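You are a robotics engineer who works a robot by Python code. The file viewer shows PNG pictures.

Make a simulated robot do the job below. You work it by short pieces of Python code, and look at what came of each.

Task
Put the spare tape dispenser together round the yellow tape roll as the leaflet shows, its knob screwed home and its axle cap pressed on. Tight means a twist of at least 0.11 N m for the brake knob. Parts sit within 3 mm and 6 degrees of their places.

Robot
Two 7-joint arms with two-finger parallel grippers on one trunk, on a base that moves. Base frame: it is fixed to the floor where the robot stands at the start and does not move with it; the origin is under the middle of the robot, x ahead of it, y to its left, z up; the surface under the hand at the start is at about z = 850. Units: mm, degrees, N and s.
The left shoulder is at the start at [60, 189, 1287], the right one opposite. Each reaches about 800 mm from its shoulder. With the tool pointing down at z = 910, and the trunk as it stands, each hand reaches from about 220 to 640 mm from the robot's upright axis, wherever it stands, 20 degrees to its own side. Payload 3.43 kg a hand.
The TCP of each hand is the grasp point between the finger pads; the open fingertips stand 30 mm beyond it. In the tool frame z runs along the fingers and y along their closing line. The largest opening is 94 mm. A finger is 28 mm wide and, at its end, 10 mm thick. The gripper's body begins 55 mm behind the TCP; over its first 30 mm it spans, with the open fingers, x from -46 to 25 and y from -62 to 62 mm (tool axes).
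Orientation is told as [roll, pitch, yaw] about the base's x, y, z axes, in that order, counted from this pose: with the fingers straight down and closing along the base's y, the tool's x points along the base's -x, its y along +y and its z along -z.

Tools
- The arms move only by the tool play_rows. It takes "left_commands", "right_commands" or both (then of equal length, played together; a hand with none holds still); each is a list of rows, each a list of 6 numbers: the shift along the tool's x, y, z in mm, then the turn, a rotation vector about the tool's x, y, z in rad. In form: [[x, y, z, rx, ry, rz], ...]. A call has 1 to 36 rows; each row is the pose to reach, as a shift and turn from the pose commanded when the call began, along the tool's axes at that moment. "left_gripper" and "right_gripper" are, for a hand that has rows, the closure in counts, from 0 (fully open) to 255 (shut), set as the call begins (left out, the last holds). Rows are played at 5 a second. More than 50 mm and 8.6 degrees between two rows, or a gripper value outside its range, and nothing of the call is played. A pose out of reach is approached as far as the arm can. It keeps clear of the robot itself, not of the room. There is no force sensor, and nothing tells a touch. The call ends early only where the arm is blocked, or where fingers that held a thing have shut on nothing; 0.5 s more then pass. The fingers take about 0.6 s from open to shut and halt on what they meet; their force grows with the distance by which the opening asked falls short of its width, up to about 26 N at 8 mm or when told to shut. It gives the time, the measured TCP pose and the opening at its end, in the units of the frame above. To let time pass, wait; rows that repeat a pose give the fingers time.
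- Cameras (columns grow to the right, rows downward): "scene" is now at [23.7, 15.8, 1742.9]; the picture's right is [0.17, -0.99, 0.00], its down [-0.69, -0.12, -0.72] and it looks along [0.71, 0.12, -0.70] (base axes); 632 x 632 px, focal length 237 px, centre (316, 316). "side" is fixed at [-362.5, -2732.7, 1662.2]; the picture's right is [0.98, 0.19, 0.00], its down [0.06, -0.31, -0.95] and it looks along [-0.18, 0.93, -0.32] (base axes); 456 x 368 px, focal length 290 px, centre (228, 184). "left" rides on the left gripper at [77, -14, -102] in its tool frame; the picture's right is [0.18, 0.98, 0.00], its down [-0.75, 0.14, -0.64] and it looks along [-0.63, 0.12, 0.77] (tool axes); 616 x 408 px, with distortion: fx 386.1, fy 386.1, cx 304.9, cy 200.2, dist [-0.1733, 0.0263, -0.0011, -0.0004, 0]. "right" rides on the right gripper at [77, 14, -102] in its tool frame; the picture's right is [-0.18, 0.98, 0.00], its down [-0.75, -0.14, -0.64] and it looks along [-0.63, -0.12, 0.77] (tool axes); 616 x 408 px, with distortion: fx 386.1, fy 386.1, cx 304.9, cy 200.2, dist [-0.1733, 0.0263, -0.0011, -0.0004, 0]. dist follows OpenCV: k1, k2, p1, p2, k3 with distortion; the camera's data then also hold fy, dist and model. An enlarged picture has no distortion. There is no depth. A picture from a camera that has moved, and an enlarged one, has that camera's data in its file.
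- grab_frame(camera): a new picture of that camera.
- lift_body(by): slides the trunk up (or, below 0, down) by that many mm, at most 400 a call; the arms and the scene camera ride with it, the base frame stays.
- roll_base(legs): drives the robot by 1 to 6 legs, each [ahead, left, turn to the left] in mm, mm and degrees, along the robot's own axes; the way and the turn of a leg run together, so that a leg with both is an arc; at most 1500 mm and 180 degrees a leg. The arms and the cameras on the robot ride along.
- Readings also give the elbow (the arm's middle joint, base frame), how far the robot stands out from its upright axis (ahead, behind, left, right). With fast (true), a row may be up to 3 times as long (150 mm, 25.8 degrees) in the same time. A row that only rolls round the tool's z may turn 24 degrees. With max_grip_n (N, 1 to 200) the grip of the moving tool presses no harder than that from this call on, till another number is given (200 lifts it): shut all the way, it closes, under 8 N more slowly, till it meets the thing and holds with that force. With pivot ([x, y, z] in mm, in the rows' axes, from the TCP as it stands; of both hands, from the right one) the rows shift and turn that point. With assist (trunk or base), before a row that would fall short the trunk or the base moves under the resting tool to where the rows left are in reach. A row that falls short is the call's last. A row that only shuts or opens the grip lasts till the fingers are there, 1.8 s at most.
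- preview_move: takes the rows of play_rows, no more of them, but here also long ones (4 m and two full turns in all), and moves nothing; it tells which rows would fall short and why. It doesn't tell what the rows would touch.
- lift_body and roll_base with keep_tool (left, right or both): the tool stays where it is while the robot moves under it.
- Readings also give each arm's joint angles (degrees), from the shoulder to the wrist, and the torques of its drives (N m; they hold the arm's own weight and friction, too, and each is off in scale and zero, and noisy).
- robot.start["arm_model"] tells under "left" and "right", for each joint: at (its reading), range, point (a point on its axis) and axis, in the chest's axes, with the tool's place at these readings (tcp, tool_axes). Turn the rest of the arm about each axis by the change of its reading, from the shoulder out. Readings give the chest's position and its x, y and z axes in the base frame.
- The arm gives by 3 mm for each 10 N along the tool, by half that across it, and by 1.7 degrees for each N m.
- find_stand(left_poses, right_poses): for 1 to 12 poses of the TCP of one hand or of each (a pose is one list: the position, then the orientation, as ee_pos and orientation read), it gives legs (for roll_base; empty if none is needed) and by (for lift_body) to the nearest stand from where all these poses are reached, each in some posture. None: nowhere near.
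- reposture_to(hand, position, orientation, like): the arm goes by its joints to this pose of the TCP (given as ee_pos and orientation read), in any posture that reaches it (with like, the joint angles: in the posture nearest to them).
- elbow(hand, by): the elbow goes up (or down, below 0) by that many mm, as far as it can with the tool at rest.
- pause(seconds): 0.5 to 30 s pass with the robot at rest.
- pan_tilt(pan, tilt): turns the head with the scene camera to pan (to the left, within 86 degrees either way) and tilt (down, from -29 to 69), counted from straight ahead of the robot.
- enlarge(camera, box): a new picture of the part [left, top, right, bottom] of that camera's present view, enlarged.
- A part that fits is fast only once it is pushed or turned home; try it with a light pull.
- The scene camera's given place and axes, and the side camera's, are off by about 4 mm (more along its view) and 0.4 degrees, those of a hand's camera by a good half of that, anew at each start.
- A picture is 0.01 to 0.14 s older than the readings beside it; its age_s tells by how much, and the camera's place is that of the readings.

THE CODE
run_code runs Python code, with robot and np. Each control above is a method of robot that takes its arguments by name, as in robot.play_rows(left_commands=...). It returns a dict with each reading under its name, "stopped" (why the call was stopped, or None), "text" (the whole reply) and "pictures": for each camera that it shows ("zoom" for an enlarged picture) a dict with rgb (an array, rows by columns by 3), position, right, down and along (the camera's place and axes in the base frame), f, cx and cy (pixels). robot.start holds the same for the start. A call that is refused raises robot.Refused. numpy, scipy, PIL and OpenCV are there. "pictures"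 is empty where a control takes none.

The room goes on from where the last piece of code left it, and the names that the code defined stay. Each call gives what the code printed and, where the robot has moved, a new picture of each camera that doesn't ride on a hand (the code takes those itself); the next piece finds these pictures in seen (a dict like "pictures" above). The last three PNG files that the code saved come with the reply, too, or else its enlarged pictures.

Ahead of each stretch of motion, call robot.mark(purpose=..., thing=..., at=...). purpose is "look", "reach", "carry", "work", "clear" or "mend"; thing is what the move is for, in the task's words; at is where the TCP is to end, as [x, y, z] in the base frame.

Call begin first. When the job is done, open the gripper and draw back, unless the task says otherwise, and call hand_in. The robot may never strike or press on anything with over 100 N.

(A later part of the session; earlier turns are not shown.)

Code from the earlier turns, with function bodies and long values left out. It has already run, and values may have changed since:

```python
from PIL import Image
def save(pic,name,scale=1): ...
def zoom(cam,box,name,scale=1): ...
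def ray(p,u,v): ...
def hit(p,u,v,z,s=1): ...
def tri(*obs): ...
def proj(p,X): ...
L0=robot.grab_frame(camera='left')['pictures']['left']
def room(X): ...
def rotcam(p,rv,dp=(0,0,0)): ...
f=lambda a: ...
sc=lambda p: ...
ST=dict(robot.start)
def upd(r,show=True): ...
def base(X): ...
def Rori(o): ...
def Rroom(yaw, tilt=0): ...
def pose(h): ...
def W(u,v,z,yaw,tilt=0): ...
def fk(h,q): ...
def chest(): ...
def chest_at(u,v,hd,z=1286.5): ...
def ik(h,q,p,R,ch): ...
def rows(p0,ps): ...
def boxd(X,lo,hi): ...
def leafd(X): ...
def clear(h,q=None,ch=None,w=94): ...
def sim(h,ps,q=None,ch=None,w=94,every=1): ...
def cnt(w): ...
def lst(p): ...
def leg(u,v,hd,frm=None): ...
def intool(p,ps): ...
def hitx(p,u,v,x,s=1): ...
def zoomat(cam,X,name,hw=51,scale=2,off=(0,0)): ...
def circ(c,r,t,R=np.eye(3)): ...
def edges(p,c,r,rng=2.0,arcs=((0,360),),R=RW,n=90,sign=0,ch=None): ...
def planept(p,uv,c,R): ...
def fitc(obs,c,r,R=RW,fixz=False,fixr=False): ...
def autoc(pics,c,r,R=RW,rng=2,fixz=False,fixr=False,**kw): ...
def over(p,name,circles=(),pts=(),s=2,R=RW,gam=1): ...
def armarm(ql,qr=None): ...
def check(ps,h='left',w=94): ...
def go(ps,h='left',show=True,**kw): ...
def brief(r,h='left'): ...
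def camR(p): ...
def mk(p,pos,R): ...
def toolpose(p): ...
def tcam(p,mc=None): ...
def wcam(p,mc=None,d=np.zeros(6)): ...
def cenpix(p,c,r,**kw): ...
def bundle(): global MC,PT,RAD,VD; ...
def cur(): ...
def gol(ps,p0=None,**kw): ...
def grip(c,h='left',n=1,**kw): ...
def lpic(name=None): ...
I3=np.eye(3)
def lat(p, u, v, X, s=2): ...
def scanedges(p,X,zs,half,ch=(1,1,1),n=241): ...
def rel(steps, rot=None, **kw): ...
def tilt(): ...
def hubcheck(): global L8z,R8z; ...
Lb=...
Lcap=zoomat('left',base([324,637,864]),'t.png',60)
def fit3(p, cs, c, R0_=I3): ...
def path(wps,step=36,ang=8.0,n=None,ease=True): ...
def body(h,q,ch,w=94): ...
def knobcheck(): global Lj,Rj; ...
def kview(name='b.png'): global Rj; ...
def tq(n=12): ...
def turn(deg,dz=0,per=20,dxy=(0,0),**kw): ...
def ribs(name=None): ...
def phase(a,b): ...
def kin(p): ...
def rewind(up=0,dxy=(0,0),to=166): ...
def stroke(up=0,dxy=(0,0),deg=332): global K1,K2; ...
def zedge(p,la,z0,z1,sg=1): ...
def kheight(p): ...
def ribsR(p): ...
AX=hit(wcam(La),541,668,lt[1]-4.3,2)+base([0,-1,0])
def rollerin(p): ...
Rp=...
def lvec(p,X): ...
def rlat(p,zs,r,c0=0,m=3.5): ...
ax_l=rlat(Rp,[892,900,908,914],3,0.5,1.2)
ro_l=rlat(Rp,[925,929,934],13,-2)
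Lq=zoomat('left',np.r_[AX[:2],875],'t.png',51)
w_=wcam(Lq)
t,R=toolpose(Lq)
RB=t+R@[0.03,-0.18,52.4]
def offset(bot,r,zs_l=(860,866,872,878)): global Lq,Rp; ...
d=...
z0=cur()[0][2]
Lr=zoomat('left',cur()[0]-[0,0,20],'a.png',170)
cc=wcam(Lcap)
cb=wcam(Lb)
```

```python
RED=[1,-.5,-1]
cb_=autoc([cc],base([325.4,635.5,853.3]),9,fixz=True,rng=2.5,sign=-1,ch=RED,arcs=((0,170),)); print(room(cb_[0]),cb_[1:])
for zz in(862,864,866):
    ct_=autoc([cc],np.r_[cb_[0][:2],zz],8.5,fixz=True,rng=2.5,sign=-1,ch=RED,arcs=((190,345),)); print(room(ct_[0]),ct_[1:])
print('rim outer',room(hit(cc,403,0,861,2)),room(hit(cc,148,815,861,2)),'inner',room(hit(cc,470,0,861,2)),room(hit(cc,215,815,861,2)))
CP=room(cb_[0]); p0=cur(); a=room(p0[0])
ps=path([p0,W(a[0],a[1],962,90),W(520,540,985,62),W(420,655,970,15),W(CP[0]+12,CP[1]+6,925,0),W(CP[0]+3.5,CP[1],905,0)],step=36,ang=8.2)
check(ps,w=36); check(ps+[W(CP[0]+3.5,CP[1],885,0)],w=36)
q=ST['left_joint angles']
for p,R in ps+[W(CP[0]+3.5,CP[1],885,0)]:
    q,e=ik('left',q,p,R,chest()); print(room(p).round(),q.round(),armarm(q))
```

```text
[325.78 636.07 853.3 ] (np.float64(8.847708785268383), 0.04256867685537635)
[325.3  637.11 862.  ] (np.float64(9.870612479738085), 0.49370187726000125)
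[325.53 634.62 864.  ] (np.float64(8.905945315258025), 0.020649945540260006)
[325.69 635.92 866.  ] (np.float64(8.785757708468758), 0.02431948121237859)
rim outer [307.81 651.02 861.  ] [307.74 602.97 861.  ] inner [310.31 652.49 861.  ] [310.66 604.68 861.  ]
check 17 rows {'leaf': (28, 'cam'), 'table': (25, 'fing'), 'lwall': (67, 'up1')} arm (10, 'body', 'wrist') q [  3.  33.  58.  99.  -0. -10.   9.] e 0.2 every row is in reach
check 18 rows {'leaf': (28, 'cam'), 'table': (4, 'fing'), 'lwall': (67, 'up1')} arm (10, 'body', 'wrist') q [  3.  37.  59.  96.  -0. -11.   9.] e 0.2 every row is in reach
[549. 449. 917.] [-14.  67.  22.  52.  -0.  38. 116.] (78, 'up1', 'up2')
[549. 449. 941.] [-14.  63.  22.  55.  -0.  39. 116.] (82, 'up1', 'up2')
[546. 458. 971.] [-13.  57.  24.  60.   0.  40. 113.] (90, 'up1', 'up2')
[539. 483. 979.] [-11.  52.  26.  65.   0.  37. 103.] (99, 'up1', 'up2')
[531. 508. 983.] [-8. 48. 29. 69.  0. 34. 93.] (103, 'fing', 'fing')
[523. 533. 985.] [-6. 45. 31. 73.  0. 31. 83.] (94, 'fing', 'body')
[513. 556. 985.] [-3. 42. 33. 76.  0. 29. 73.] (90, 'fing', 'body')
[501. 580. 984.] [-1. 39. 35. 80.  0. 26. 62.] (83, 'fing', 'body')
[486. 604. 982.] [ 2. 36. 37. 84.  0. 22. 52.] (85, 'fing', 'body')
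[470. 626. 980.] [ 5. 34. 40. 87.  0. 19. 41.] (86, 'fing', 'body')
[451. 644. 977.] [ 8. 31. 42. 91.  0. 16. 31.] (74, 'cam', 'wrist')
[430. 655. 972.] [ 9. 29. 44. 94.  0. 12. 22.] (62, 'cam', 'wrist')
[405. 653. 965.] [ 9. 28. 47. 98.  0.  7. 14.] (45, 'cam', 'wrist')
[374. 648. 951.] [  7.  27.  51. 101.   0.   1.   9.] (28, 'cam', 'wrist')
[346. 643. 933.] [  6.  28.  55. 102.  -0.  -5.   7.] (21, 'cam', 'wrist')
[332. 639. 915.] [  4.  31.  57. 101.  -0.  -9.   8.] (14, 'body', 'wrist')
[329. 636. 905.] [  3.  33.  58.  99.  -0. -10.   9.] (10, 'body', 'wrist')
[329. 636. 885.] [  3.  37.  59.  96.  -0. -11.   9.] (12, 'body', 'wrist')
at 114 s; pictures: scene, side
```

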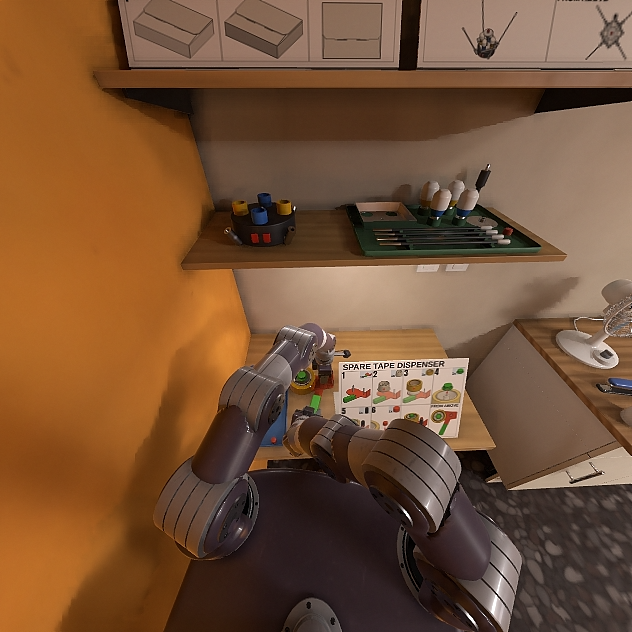

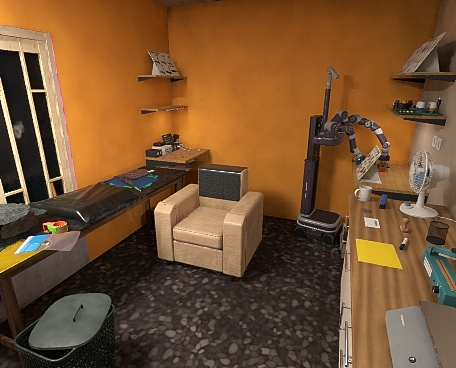

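```python
robot.mark(purpose='clear',thing='black roller',at=lst(base([a[0],a[1],962])))
grip(cnt(38))
Ls=zoomat('left',cur()[0]-[0,0,10],'t.png',120); Rs=zoomat('right',AX+[0,0,4],'t2.png',60)
p0=cur(); a=room(p0[0])
ps=path([p0,W(a[0],a[1],962,90),W(520,540,985,62),W(420,662,970,15),W(CP[0]+14,CP[1]+12,925,0),W(CP[0]+3.5,CP[1]+1,904,0)],step=36,ang=8.2)
robot.mark(purpose='reach',thing='axle cap',at=lst(base([CP[0]+3,CP[1],885])))
gol(ps,p0); print(room(ST['right_ee_pos']),ST['right_orientation'])
Lt=zoomat('left',base([CP[0],CP[1],862]),'a.png',110); w_=wcam(Lt)
c1_=autoc([w_],cb_[0],8.85,fixz=True,rng=2.5,sign=-1,ch=RED,arcs=((115,265),)); c2_=autoc([w_],np.r_[cb_[0][:2],866],8.8,fixz=True,rng=2.5,sign=-1,ch=RED,arcs=((-70,90),)); print(room(c1_[0]),c1_[1:],room(c2_[0]),c2_[1:],'tcp',room(cur()[0]),tilt())
St=zoomat('scene',base([320,590,950]),'c.png',45,1.5)
```

```text
stopped: None t 115.1 left [548.65 449.42 906.7 ] ori [0.0, 0.0, 80.2] w 38.2 q [-14.1, 69.0, 21.7, 51.4, -0.1, 37.7, 116.5] tq [0.05, -16.89, -10.53, -4.45, 0.12, -0.08, 0.0]
stopped: None t 119.0 left [328.2  637.41 903.8 ] ori [0.2, -0.1, -9.3] w 38.2 q [3.1, 34.2, 56.9, 99.9, 1.4, -11.2, 8.2] tq [-0.31, -9.99, -6.73, -0.49, 0.04, 0.02, 0.0]
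[404.6  503.79 885.  ] [-0.1, -44.9, -27.5]
[322.37 636.23 853.3 ] (np.float64(6.315653965049871), 0.4284735118283378) [326.1  637.04 866.  ] (np.float64(8.786457261132476), 0.027245613848244865) tcp [328.16 637.07 903.65] [0.06 0.25]
at 119 s; pictures: scene, side, t2.png, a.png, c.png
```

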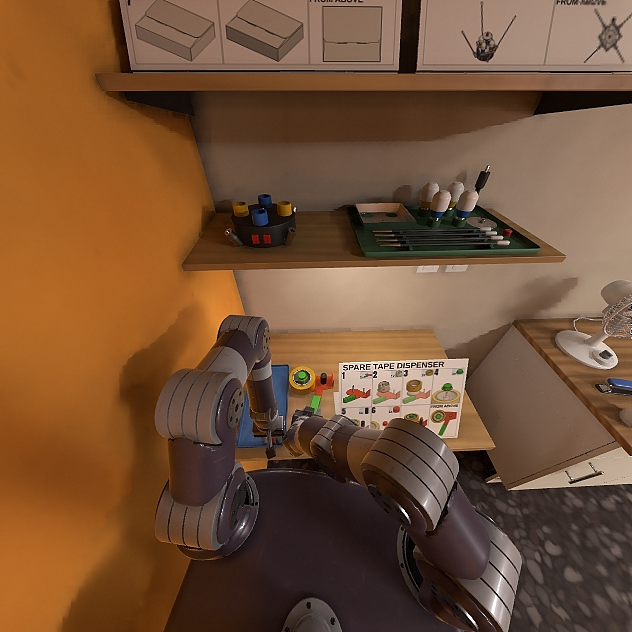

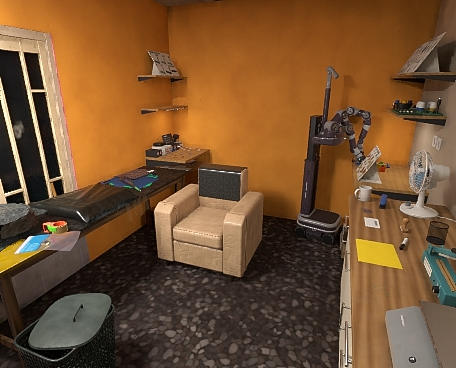

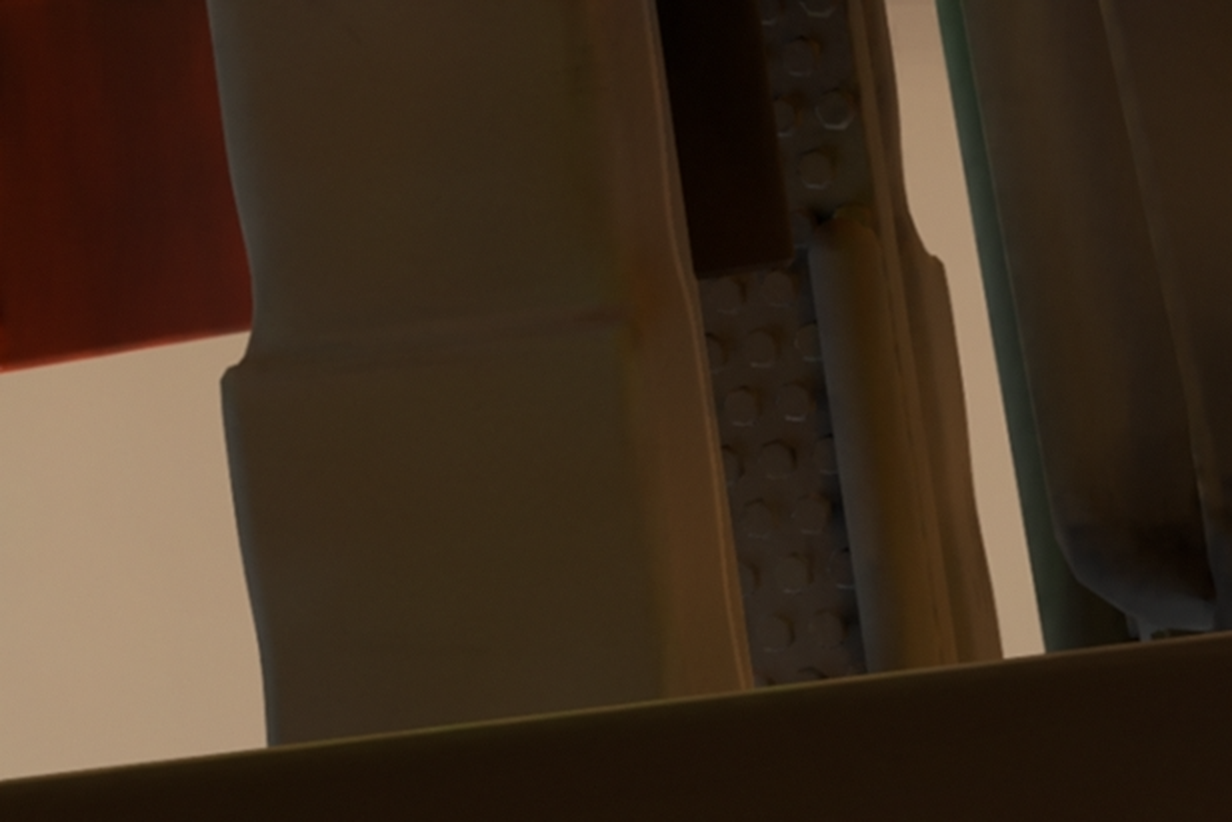

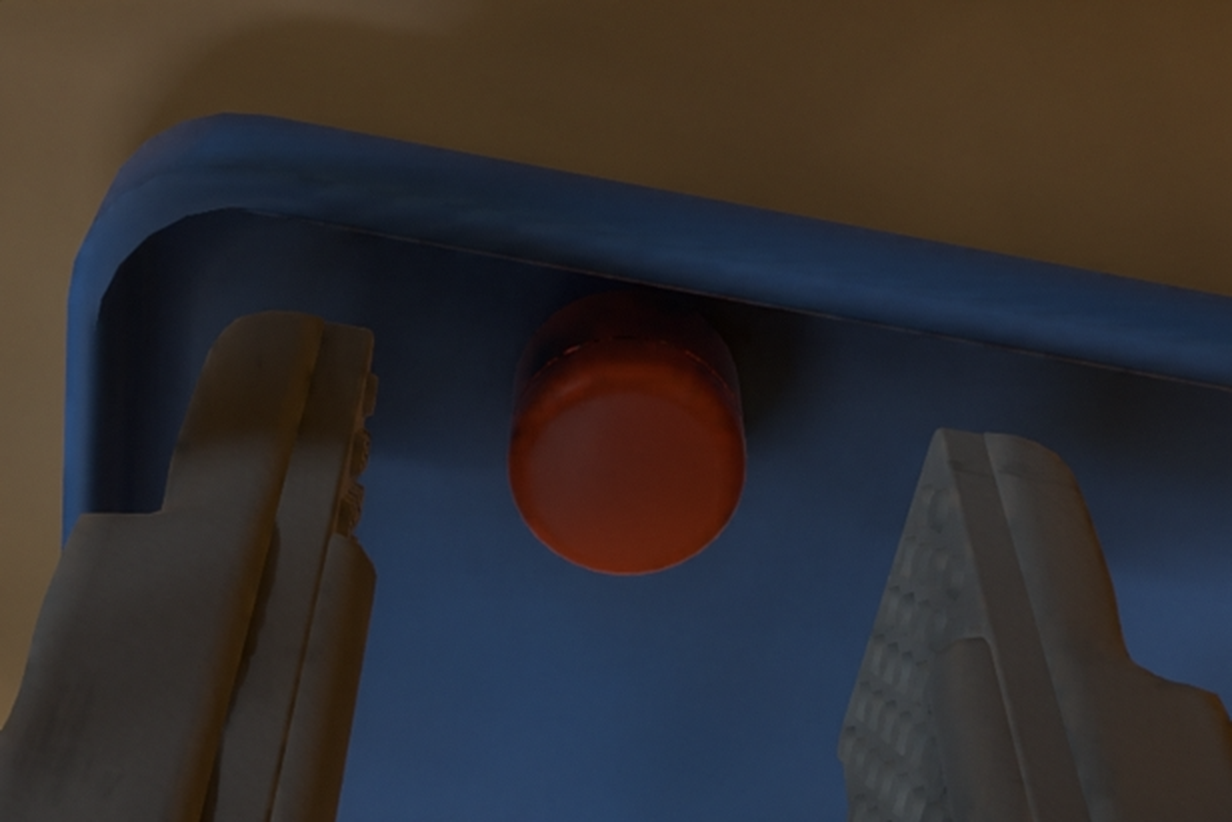

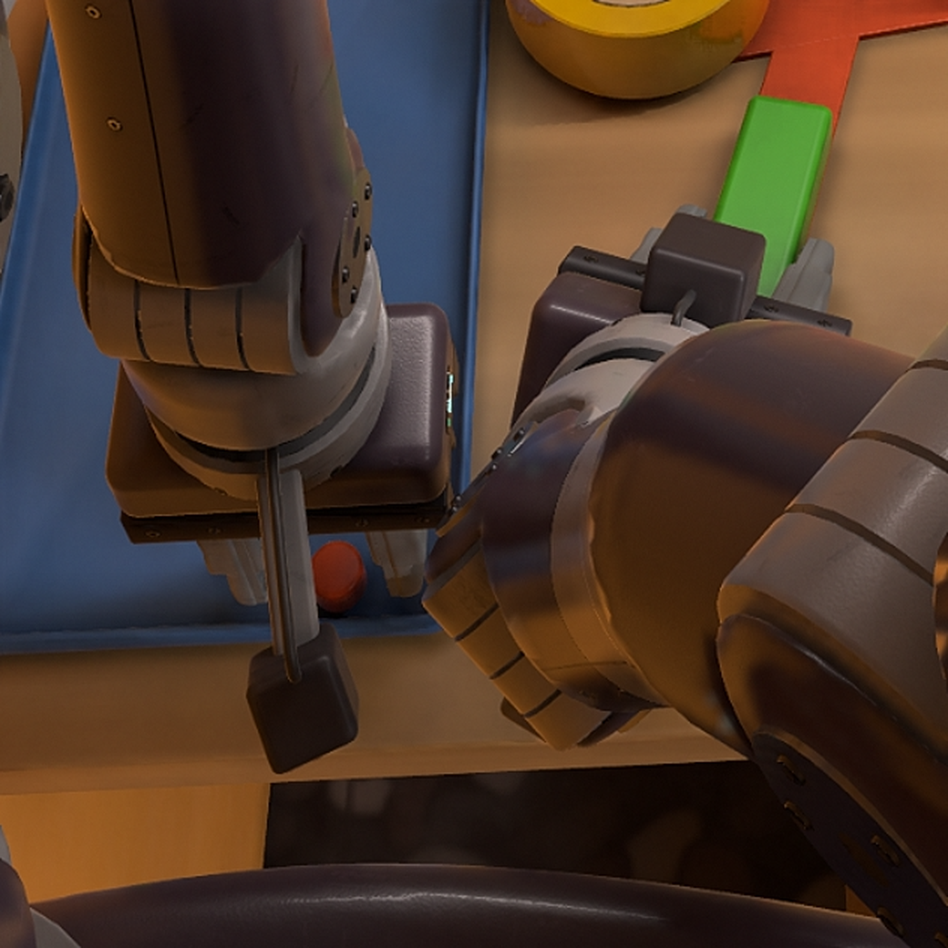

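```python
Ru=zoomat('right',AX+[0,0,4],'t2.png',60); print('axle now',rlat(Ru,[912,914],3,0.5,2))
rel([[0,0,-x] for x in(4,11,16,17.7)],left_gripper=cnt(32))
def capin(p):
    T=tcam(p); a=autoc([T],np.array([2,0,20.]),8.8,R=I3,fixz=True,rng=2,sign=-1,ch=RED,arcs=((115,245),)); b=autoc([T],np.r_[a[0][:2],32.7],8.9,R=I3,fixz=True,fixr=True,rng=1.2,sign=-1,ch=RED,arcs=((-70,50),)); return a,b
Lu=zoomat('left',cur()[0]-[0,0,26],'t.png',80); print('free',capin(Lu),room(cur()[0]))
grip(255,n=2)
Lv=zoomat('left',cur()[0]-[0,0,26],'c.png',80); ci=capin(Lv); print('gripped',ci,tilt())
p0=cur(); a=room(p0[0]); A=np.array([548.7,449.0,913.3]); g=room(base(A)-Rroom(90)@np.r_[ci[0][0][:2],0])
ps=path([p0,W(a[0]+3,a[1]+4,915,0),W(400,660,960,10),W(515,545,985,62),W(g[0]-2,g[1]+12,972,88),W(g[0],g[1],A[2]+32.7+6,90)],step=36,ang=8.2)
if 15<ST['left_gripper_width']<19.5 and check(ps,w=18):
    robot.mark(purpose='carry',thing='axle cap',at=lst(base([g[0],g[1],940])))
    gol(ps,p0)
    Lw=zoomat('left',cur()[0]-[0,0,38],'a.png',90); print('carried',capin(Lw),tilt())
    Rw=zoomat('right',AX+[0,0,4],'b.png',60)
```

```text
axle now (array([0.29, 0.27]), array([6.12, 6.12]))
stopped: None t 120.0 left [328.96 635.91 885.7 ] ori [0.2, 0.0, -9.3] w 32.0 q [3.1, 38.1, 57.5, 96.5, 1.0, -12.1, 8.6] tq [-0.08, -10.19, -6.3, -0.77, 0.09, -0.16, 0.0]
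free ((array([ 2.33,  0.14, 20.  ]), np.float64(8.679170775186934), 0.029813600258727035), (array([ 3.06,  1.21, 32.7 ]), 8.9, 0.283490447836134)) [328.66 636.56 885.37]
stopped: None t 120.8 left [329.   635.62 885.9 ] ori [0.2, 0.0, -9.2] w 16.7 q [3.1, 38.1, 57.4, 96.5, 0.7, -12.0, 8.8] tq [-0.08, -10.07, -6.68, -0.44, 0.11, -0.07, -0.05]
gripped ((array([ 2.28, -0.17, 20.  ]), np.float64(9.073583807242155), 0.056491996218509755), (array([ 2.81, -0.42, 32.7 ]), 8.9, 0.41667617561051173)) [-0.07  0.22]
check 16 rows {'table': (16, 'fing'), 'lwall': (66, 'up1'), 'leaf': (30, 'cam')} arm (11, 'body', 'wrist') q [-14.  62.  22.  57.  -0.  39. 116.] e 0.2 every row is in reach
stopped: None t 124.6 left [547.81 450.8  953.9 ] ori [-0.1, 0.2, 80.6] w 16.7 q [-14.0, 61.1, 22.2, 58.0, -0.1, 38.4, 116.8] tq [0.31, -16.19, -11.21, -5.14, 0.14, -0.04, 0.05]
carried ((array([ 0.19,  0.54, 20.  ]), np.float64(6.875862955239677), 0.12439697071993194), (array([ 0.  ,  2.99, 32.7 ]), 8.9, 0.2408571525561225)) [ 0.18 -0.13]
at 125 s; pictures: scene, side, c.png, a.png, b.png
```

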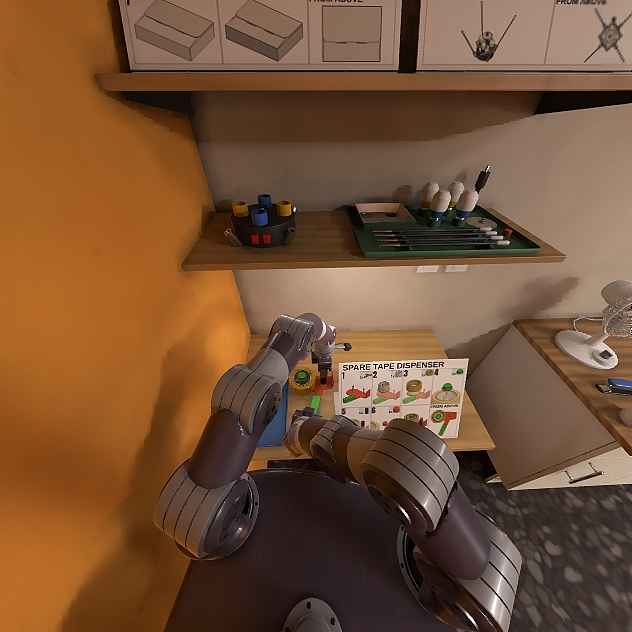

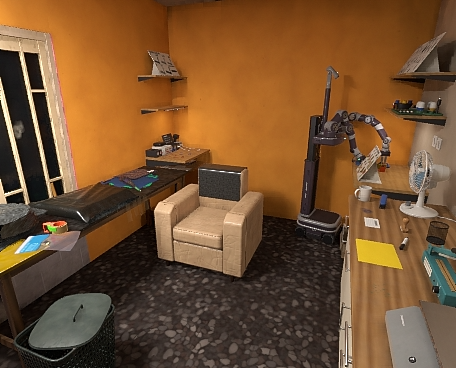

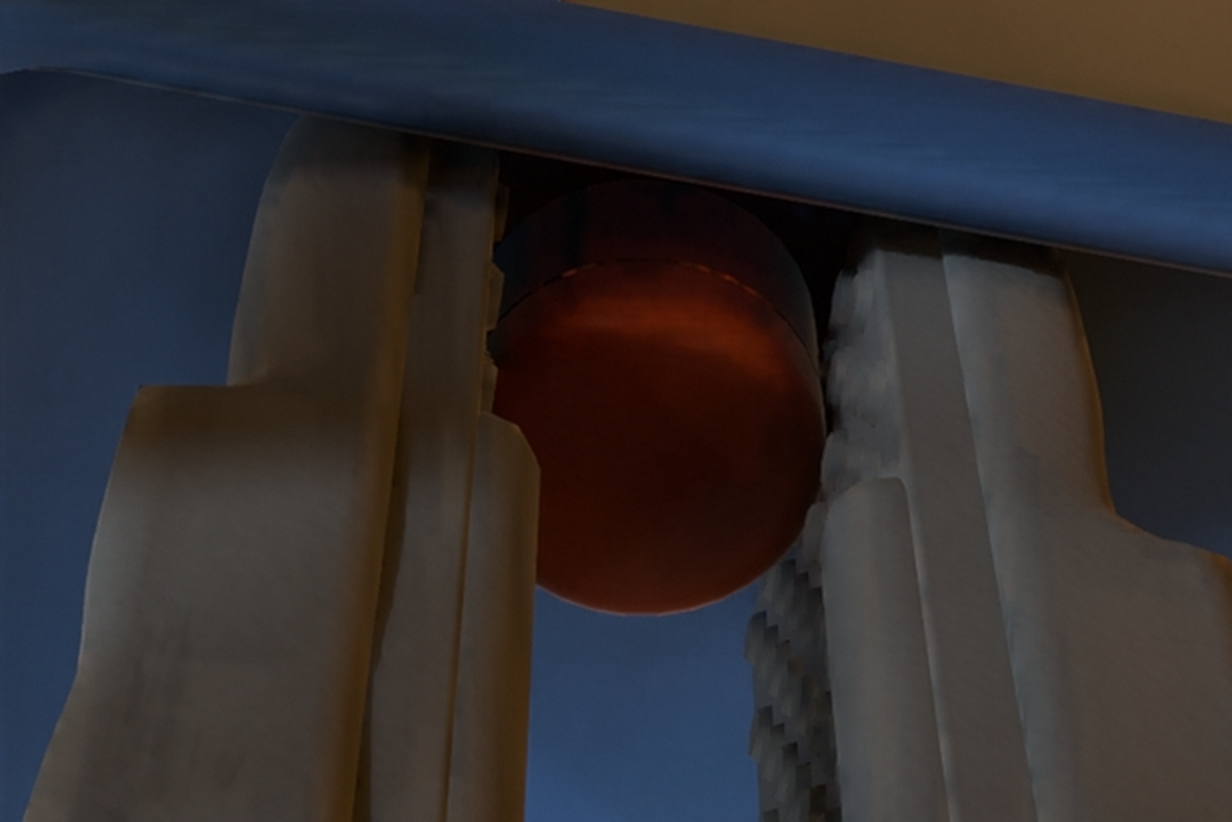

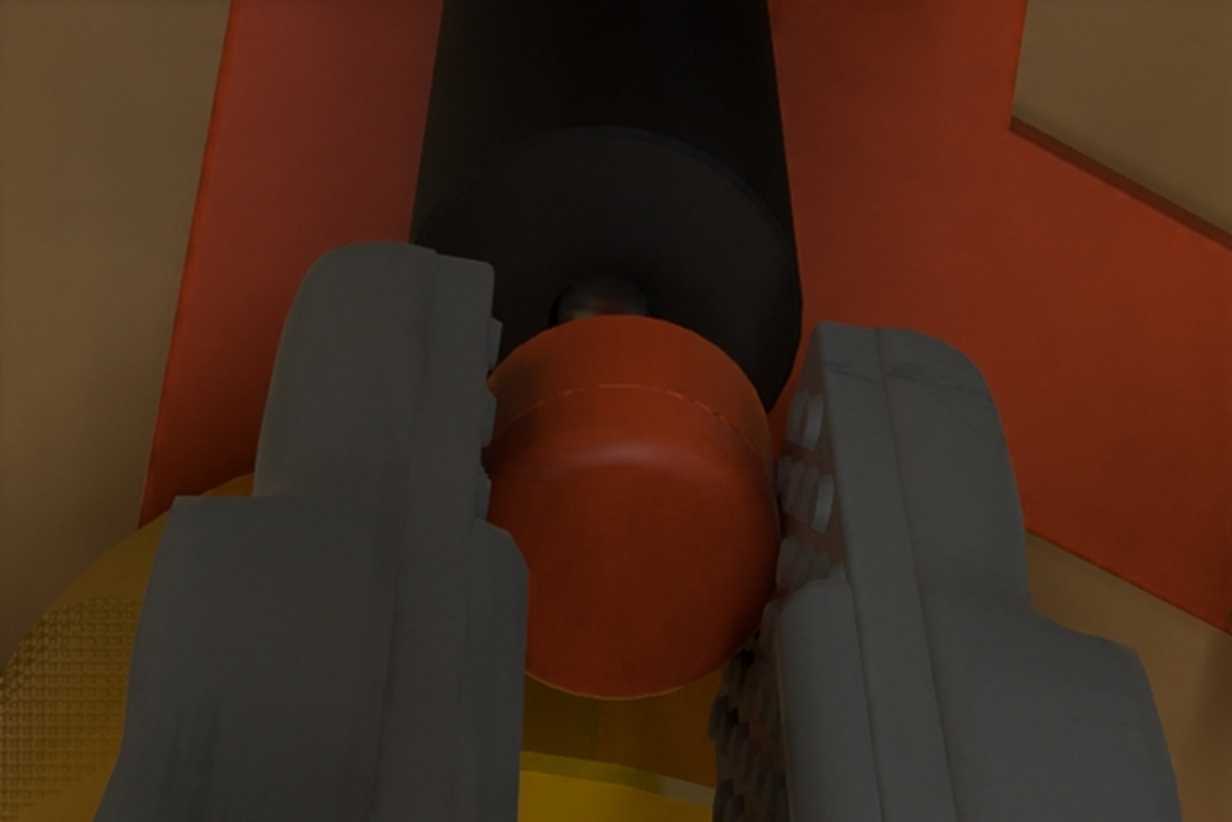

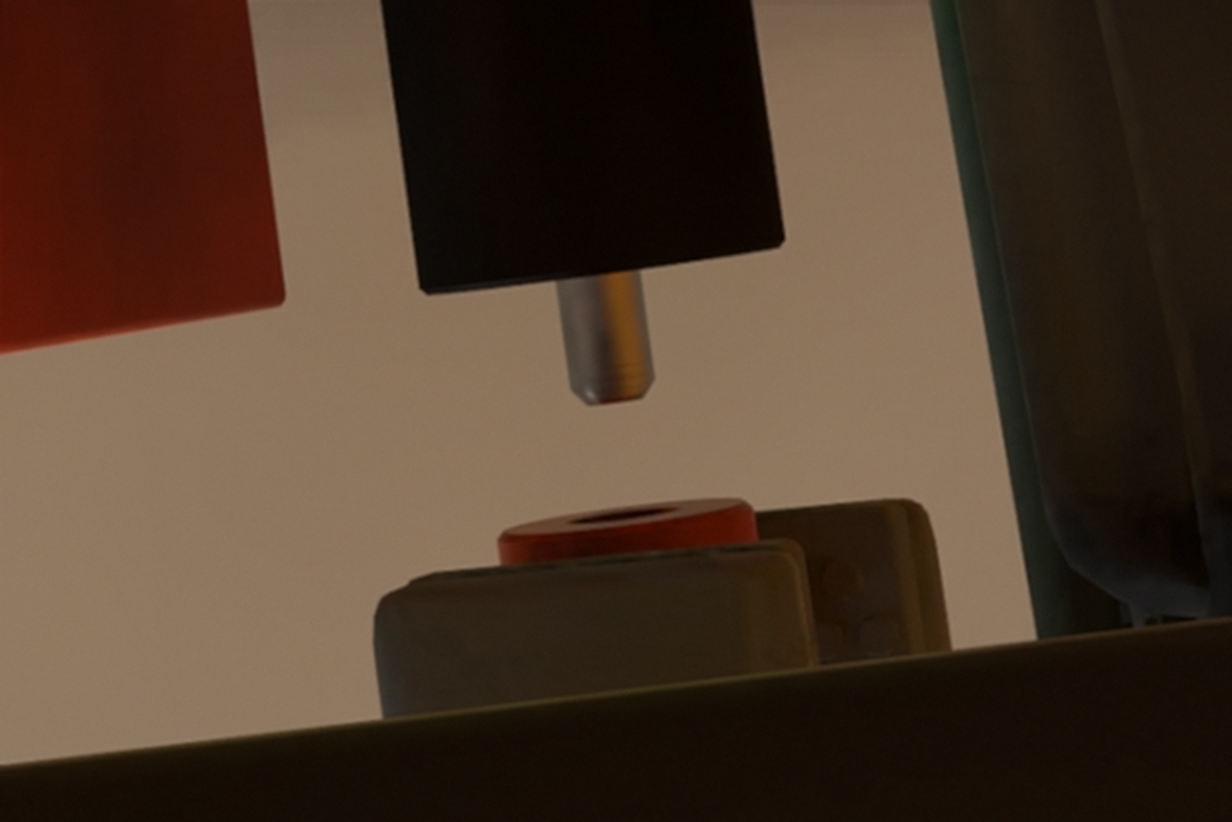

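```python
def capin(p):
    T=tcam(p); a=autoc([T],np.array([2.1,0,20.]),8.8,R=I3,fixz=True,fixr=True,rng=1.3,sign=-1,ch=[1,-1,0],arcs=((105,200),)); b=autoc([T],np.array([2.2,0,32.3]),8.9,R=I3,fixz=True,fixr=True,rng=1.3,sign=-1,ch=[1,0,0],arcs=((-60,60),)); return a,b
print('now',capin(Lw)); print('free',capin(Lu)); print('gripped',capin(Lv))
Rx=zoomat('right',AX+[0,0,9],'b.png',51)
print('edges',lat(Rw,499,541,AX),lat(Rw,753,506,AX),'bore',lat(Rw,568,521,AX),lat(Rw,680,508,AX),'far',lat(Rw,623,503,AX),'near',lat(Rw,627,531,AX),'axle',lat(Rw,616,403,AX),'roller top',lat(Rw,422,292,AX),lat(Rw,783,244,AX))
print(room(Rw['position']))
a_,b_=capin(Lw); t,R=toolpose(Lw); w_=wcam(Lw)
rt=autoc([w_],base([548.7,449,904]),13,fixz=True,rng=1.5,arcs=((165,330),)); print('roller top',room(rt[0]),rt[1:],'cap bottom',room(t+R@b_[0]))
over(w_,'a.png',[(t+R@a_[0],8.8),(t+R@b_[0],8.9),rt[:2]],gam=.6)
im=Image.open('b.png').crop((400,250,900,650)).resize((1250,1000),Image.BICUBIC); im.save('b.png')
```

```text
now ((array([ 1.97, -0.08, 20.  ]), 8.8, 0.028744180734430635), (array([ 2.32, -0.07, 32.3 ]), 8.9, 0.02852463841248909))
free ((array([ 2.38,  0.1 , 20.  ]), 8.8, 0.02856914255596532), (array([ 2.76,  0.1 , 32.3 ]), 8.9, 0.1548475362624231))
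gripped ((array([ 1.95, -0.04, 20.  ]), 8.8, 0.025257005861999637), (array([ 2.66, -0.33, 32.3 ]), 8.9, 0.2355605434017507))
edges [ -9.33 925.42] [  9.   925.25] bore [ -4.24 924.66] [  3.82 924.76] far [ -0.17 923.9 ] near [ -0.15 925.9 ] axle [  0.3  916.79] roller top [-12.47 907.13] [ 13.71 907.08]
[287.33 554.43 901.8 ]
roller top [549.13 448.52 904.  ] (np.float64(12.889405153528704), 0.041768554594362683) cap bottom [548.23 447.96 921.74]
at 125 s; pictures: a.png, b.png
```

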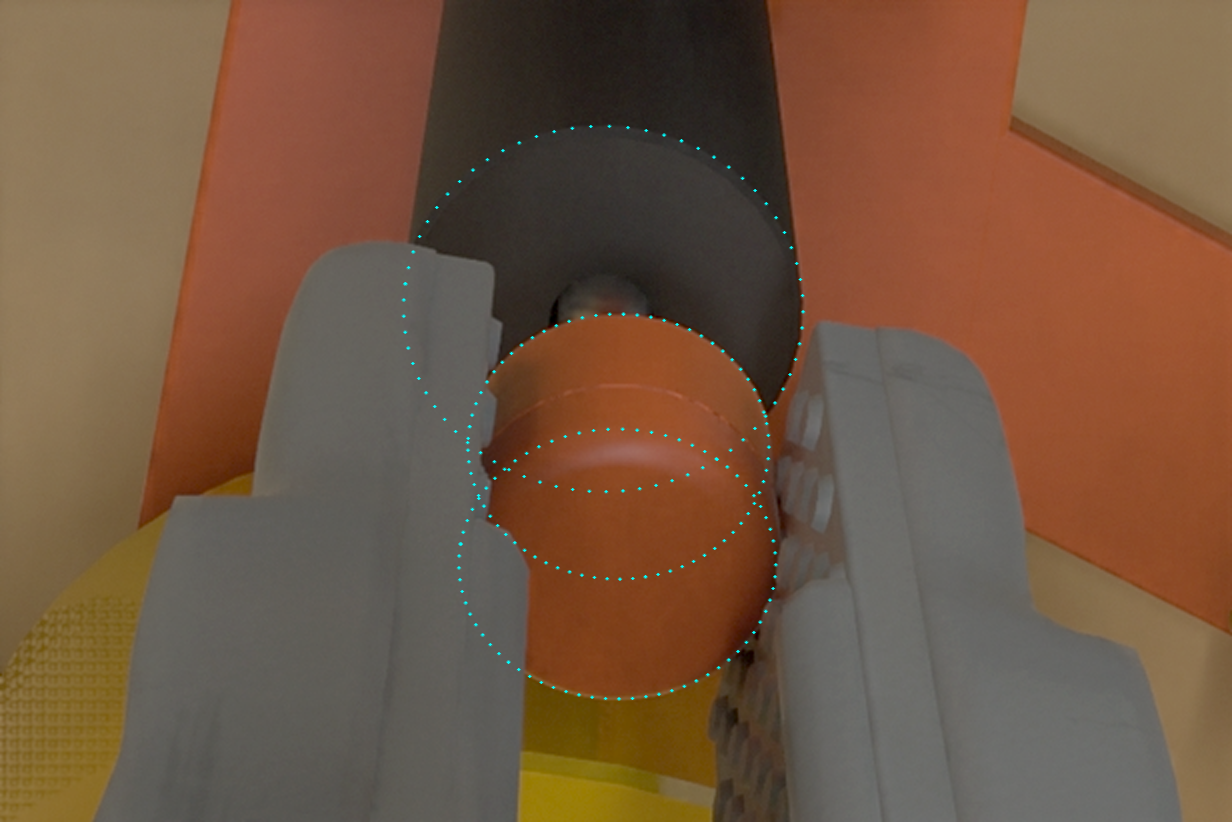

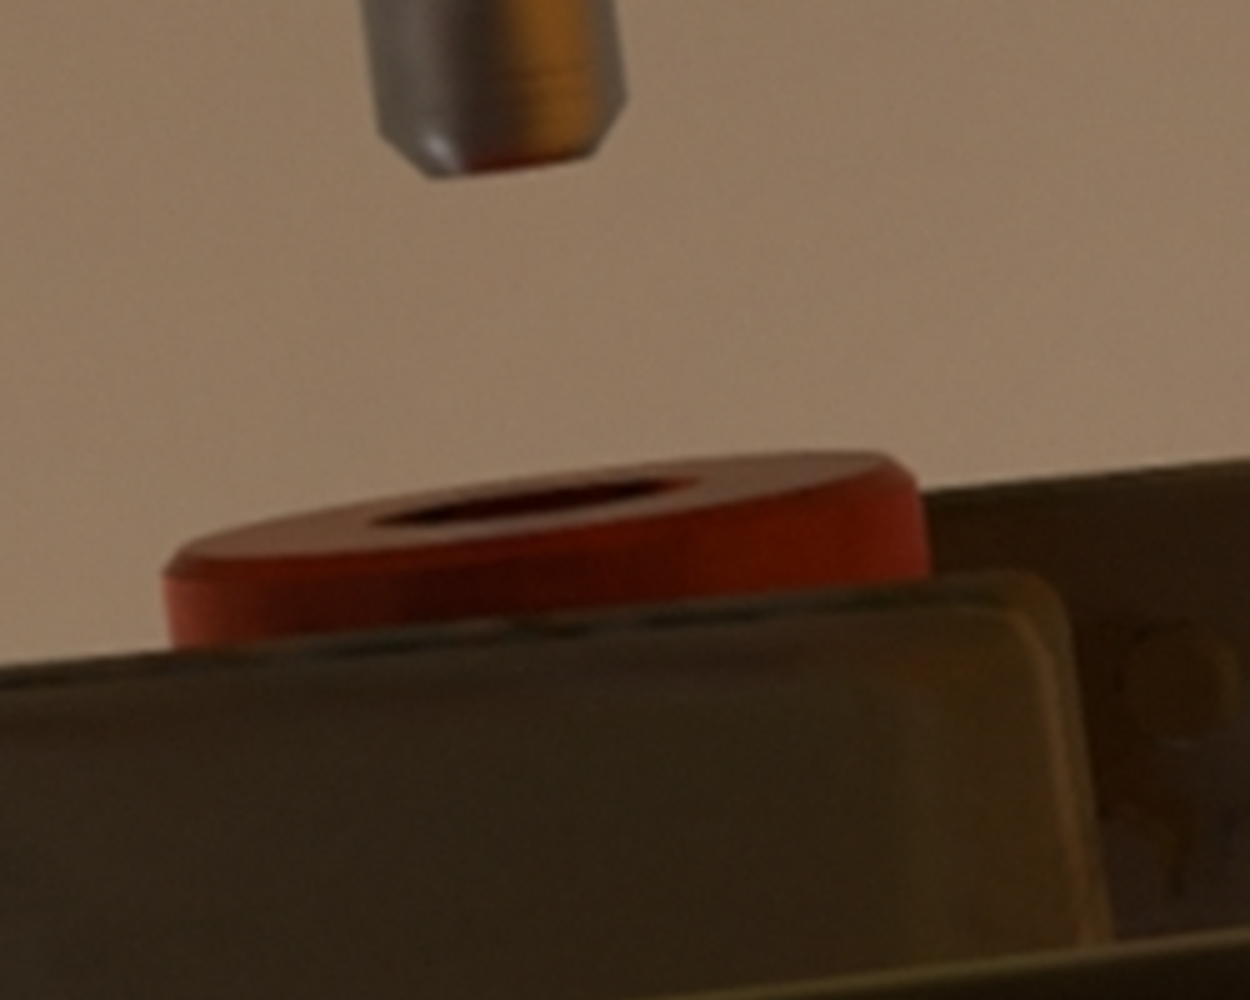

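```python
def capoff():
    global Lw,Rw
    Lw=zoomat('left',cur()[0]-[0,0,34],'a.png',90); Rw=zoomat('right',AX+[0,0,3],'b.png',51)
    a_,b_=capin(Lw); t,R=toolpose(Lw); w_=wcam(Lw); CB=t+R@b_[0]
    rt=autoc([w_],base([549,448.5,904]),12.9,fixz=True,fixr=True,rng=1.5,arcs=((175,325),))
    cl=rlat(Rw,[CB[2]+3.1+1.2],9.15,0.2,1.6); rl=rlat(Rw,[900,904],13.3,0.6,2)
    d=np.linalg.solve([lvec(Rw,AX),lvec(w_,CB)],[rl[0].mean()-0.32-cl[0][0],lvec(w_,CB)@room(rt[0]-CB)[:2]+0.1])
    print('offset',d,'cap in hand',a_[0],b_[0],'widths',cl[1],rl[1],'bottom z',CB[2].round(1)); return d
rel([[0.4,0.1,-2],[0.75,0.15,-5],[0.75,0.15,-6.2]]); d=capoff()
if np.linalg.norm(d)<0.9:
    z0=cur()[0][2]; d=d*.8
    robot.mark(purpose='work',thing='axle cap',at=lst(cur()[0]-[0,0,10.5]))
    rel([[*d,-x] for x in(1,3,5,7,9,10.5)]); print('moved',z0-cur()[0][2]); capoff()
```

```text
stopped: None t 125.5 left [548.88 451.69 946.7 ] ori [-0.1, 0.2, 80.5] w 16.7 q [-13.9, 62.2, 22.1, 57.3, -0.1, 38.0, 116.4] tq [-0.01, -16.25, -10.49, -4.87, 0.12, -0.22, -0.11]
offset [ 0.36 -0.98] cap in hand [ 1.95 -0.12 20.  ] [ 2.32 -0.06 32.3 ] widths [18.38] [26.63 26.62] bottom z 914.8
at 126 s; pictures: scene, side, a.png, b.png
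```

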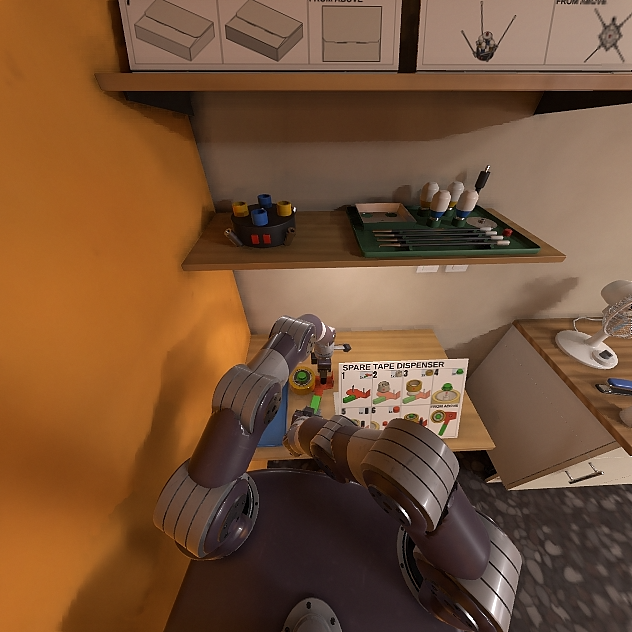

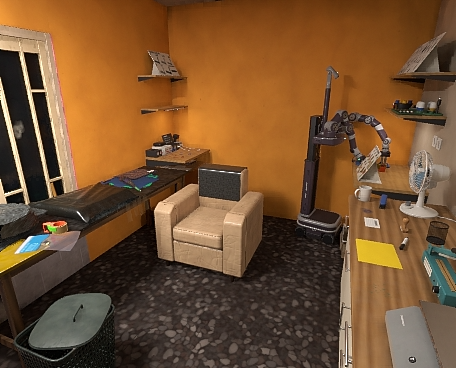

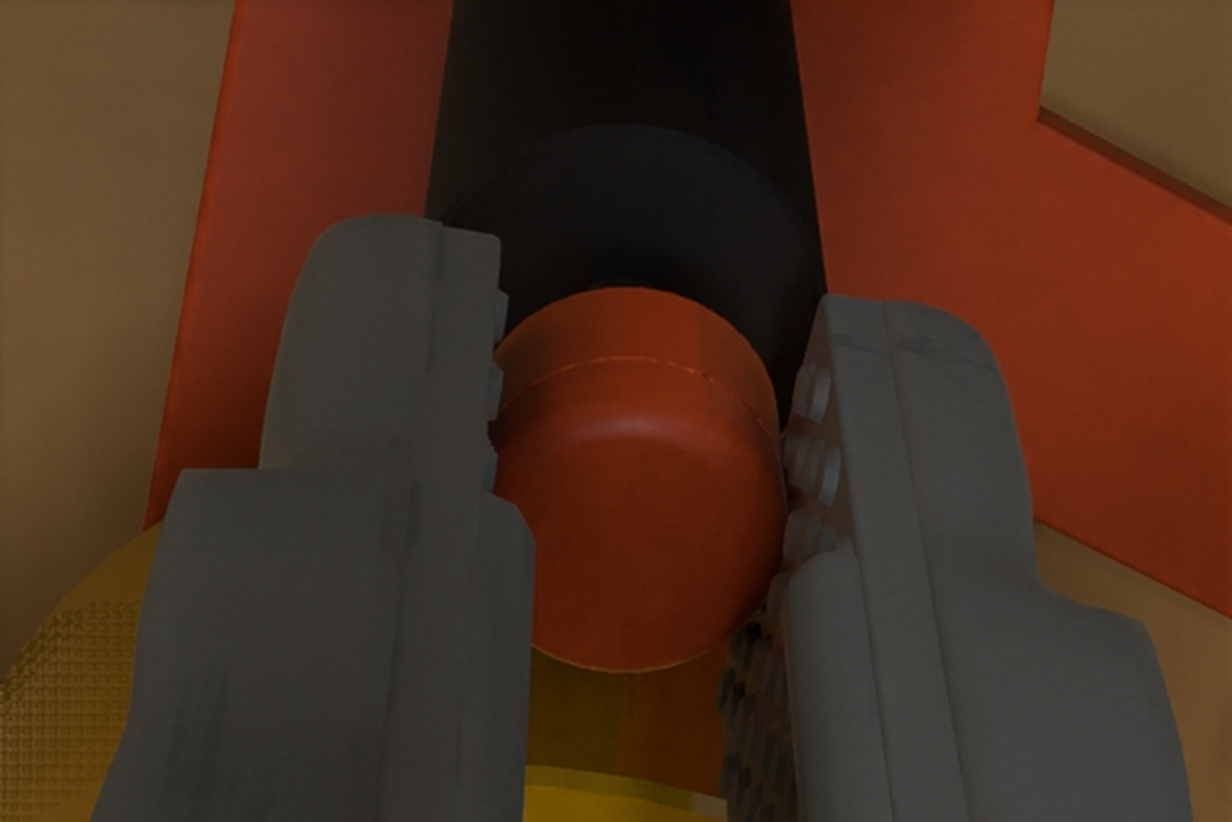

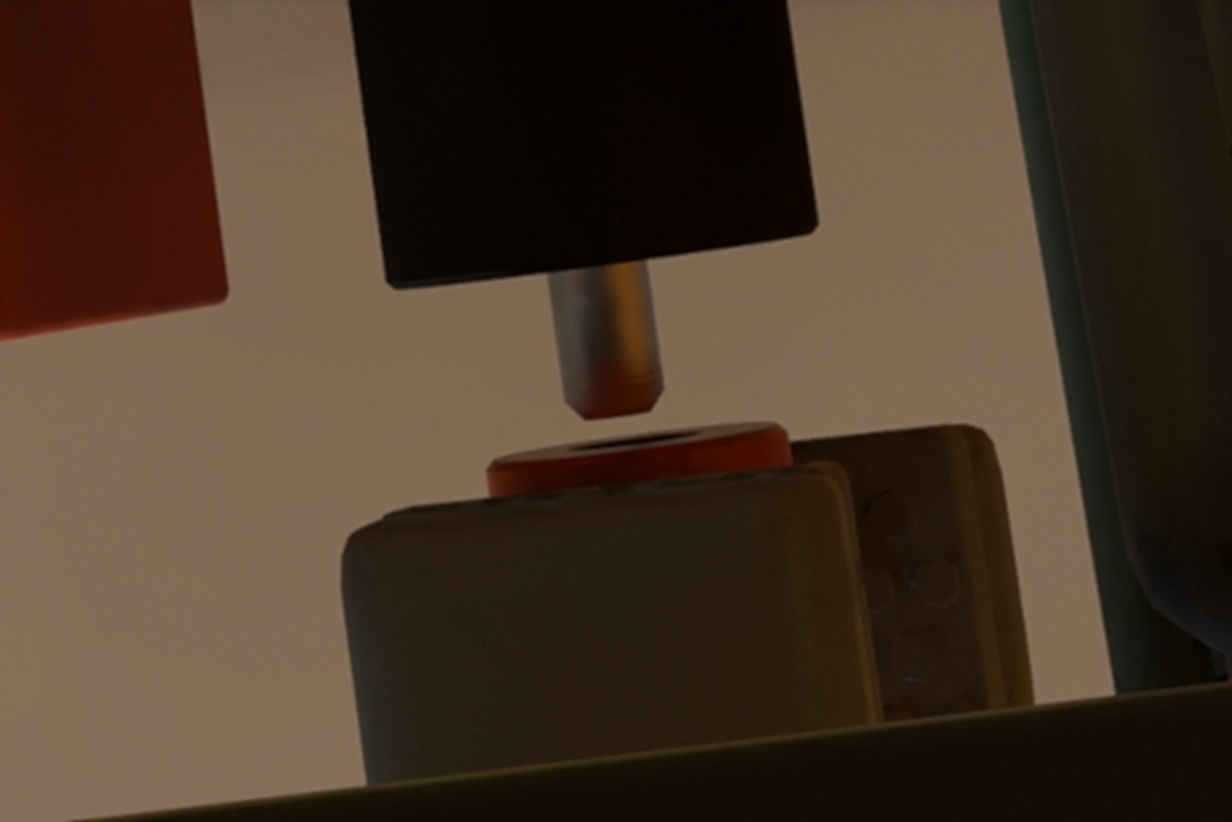

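```python
z0=cur()[0][2]; d=d*.75
robot.mark(purpose='work',thing='axle cap',at=lst(cur()[0]-[0,0,10.5]))
rel([[*d,-x] for x in(0.7,2.5,4.5,6.5,8.5,10.5)]); print('moved',z0-cur()[0][2]); capoff()
```

```text
stopped: None t 127.0 left [547.81 450.8  938.5 ] ori [-0.2, 0.2, 80.4] w 16.7 q [-13.9, 63.8, 21.8, 56.1, 0.0, 37.8, 116.4] tq [0.2, -14.97, -9.33, -4.19, 0.17, -0.29, -0.08]
moved 8.773430582471406
offset [-0.18  0.21] cap in hand [ 1.96 -0.11 20.  ] [ 2.32 -0.06 32.3 ] widths [18.31] [26.65 26.63] bottom z 906.1
at 127 s; pictures: scene, side, a.png, b.png
```

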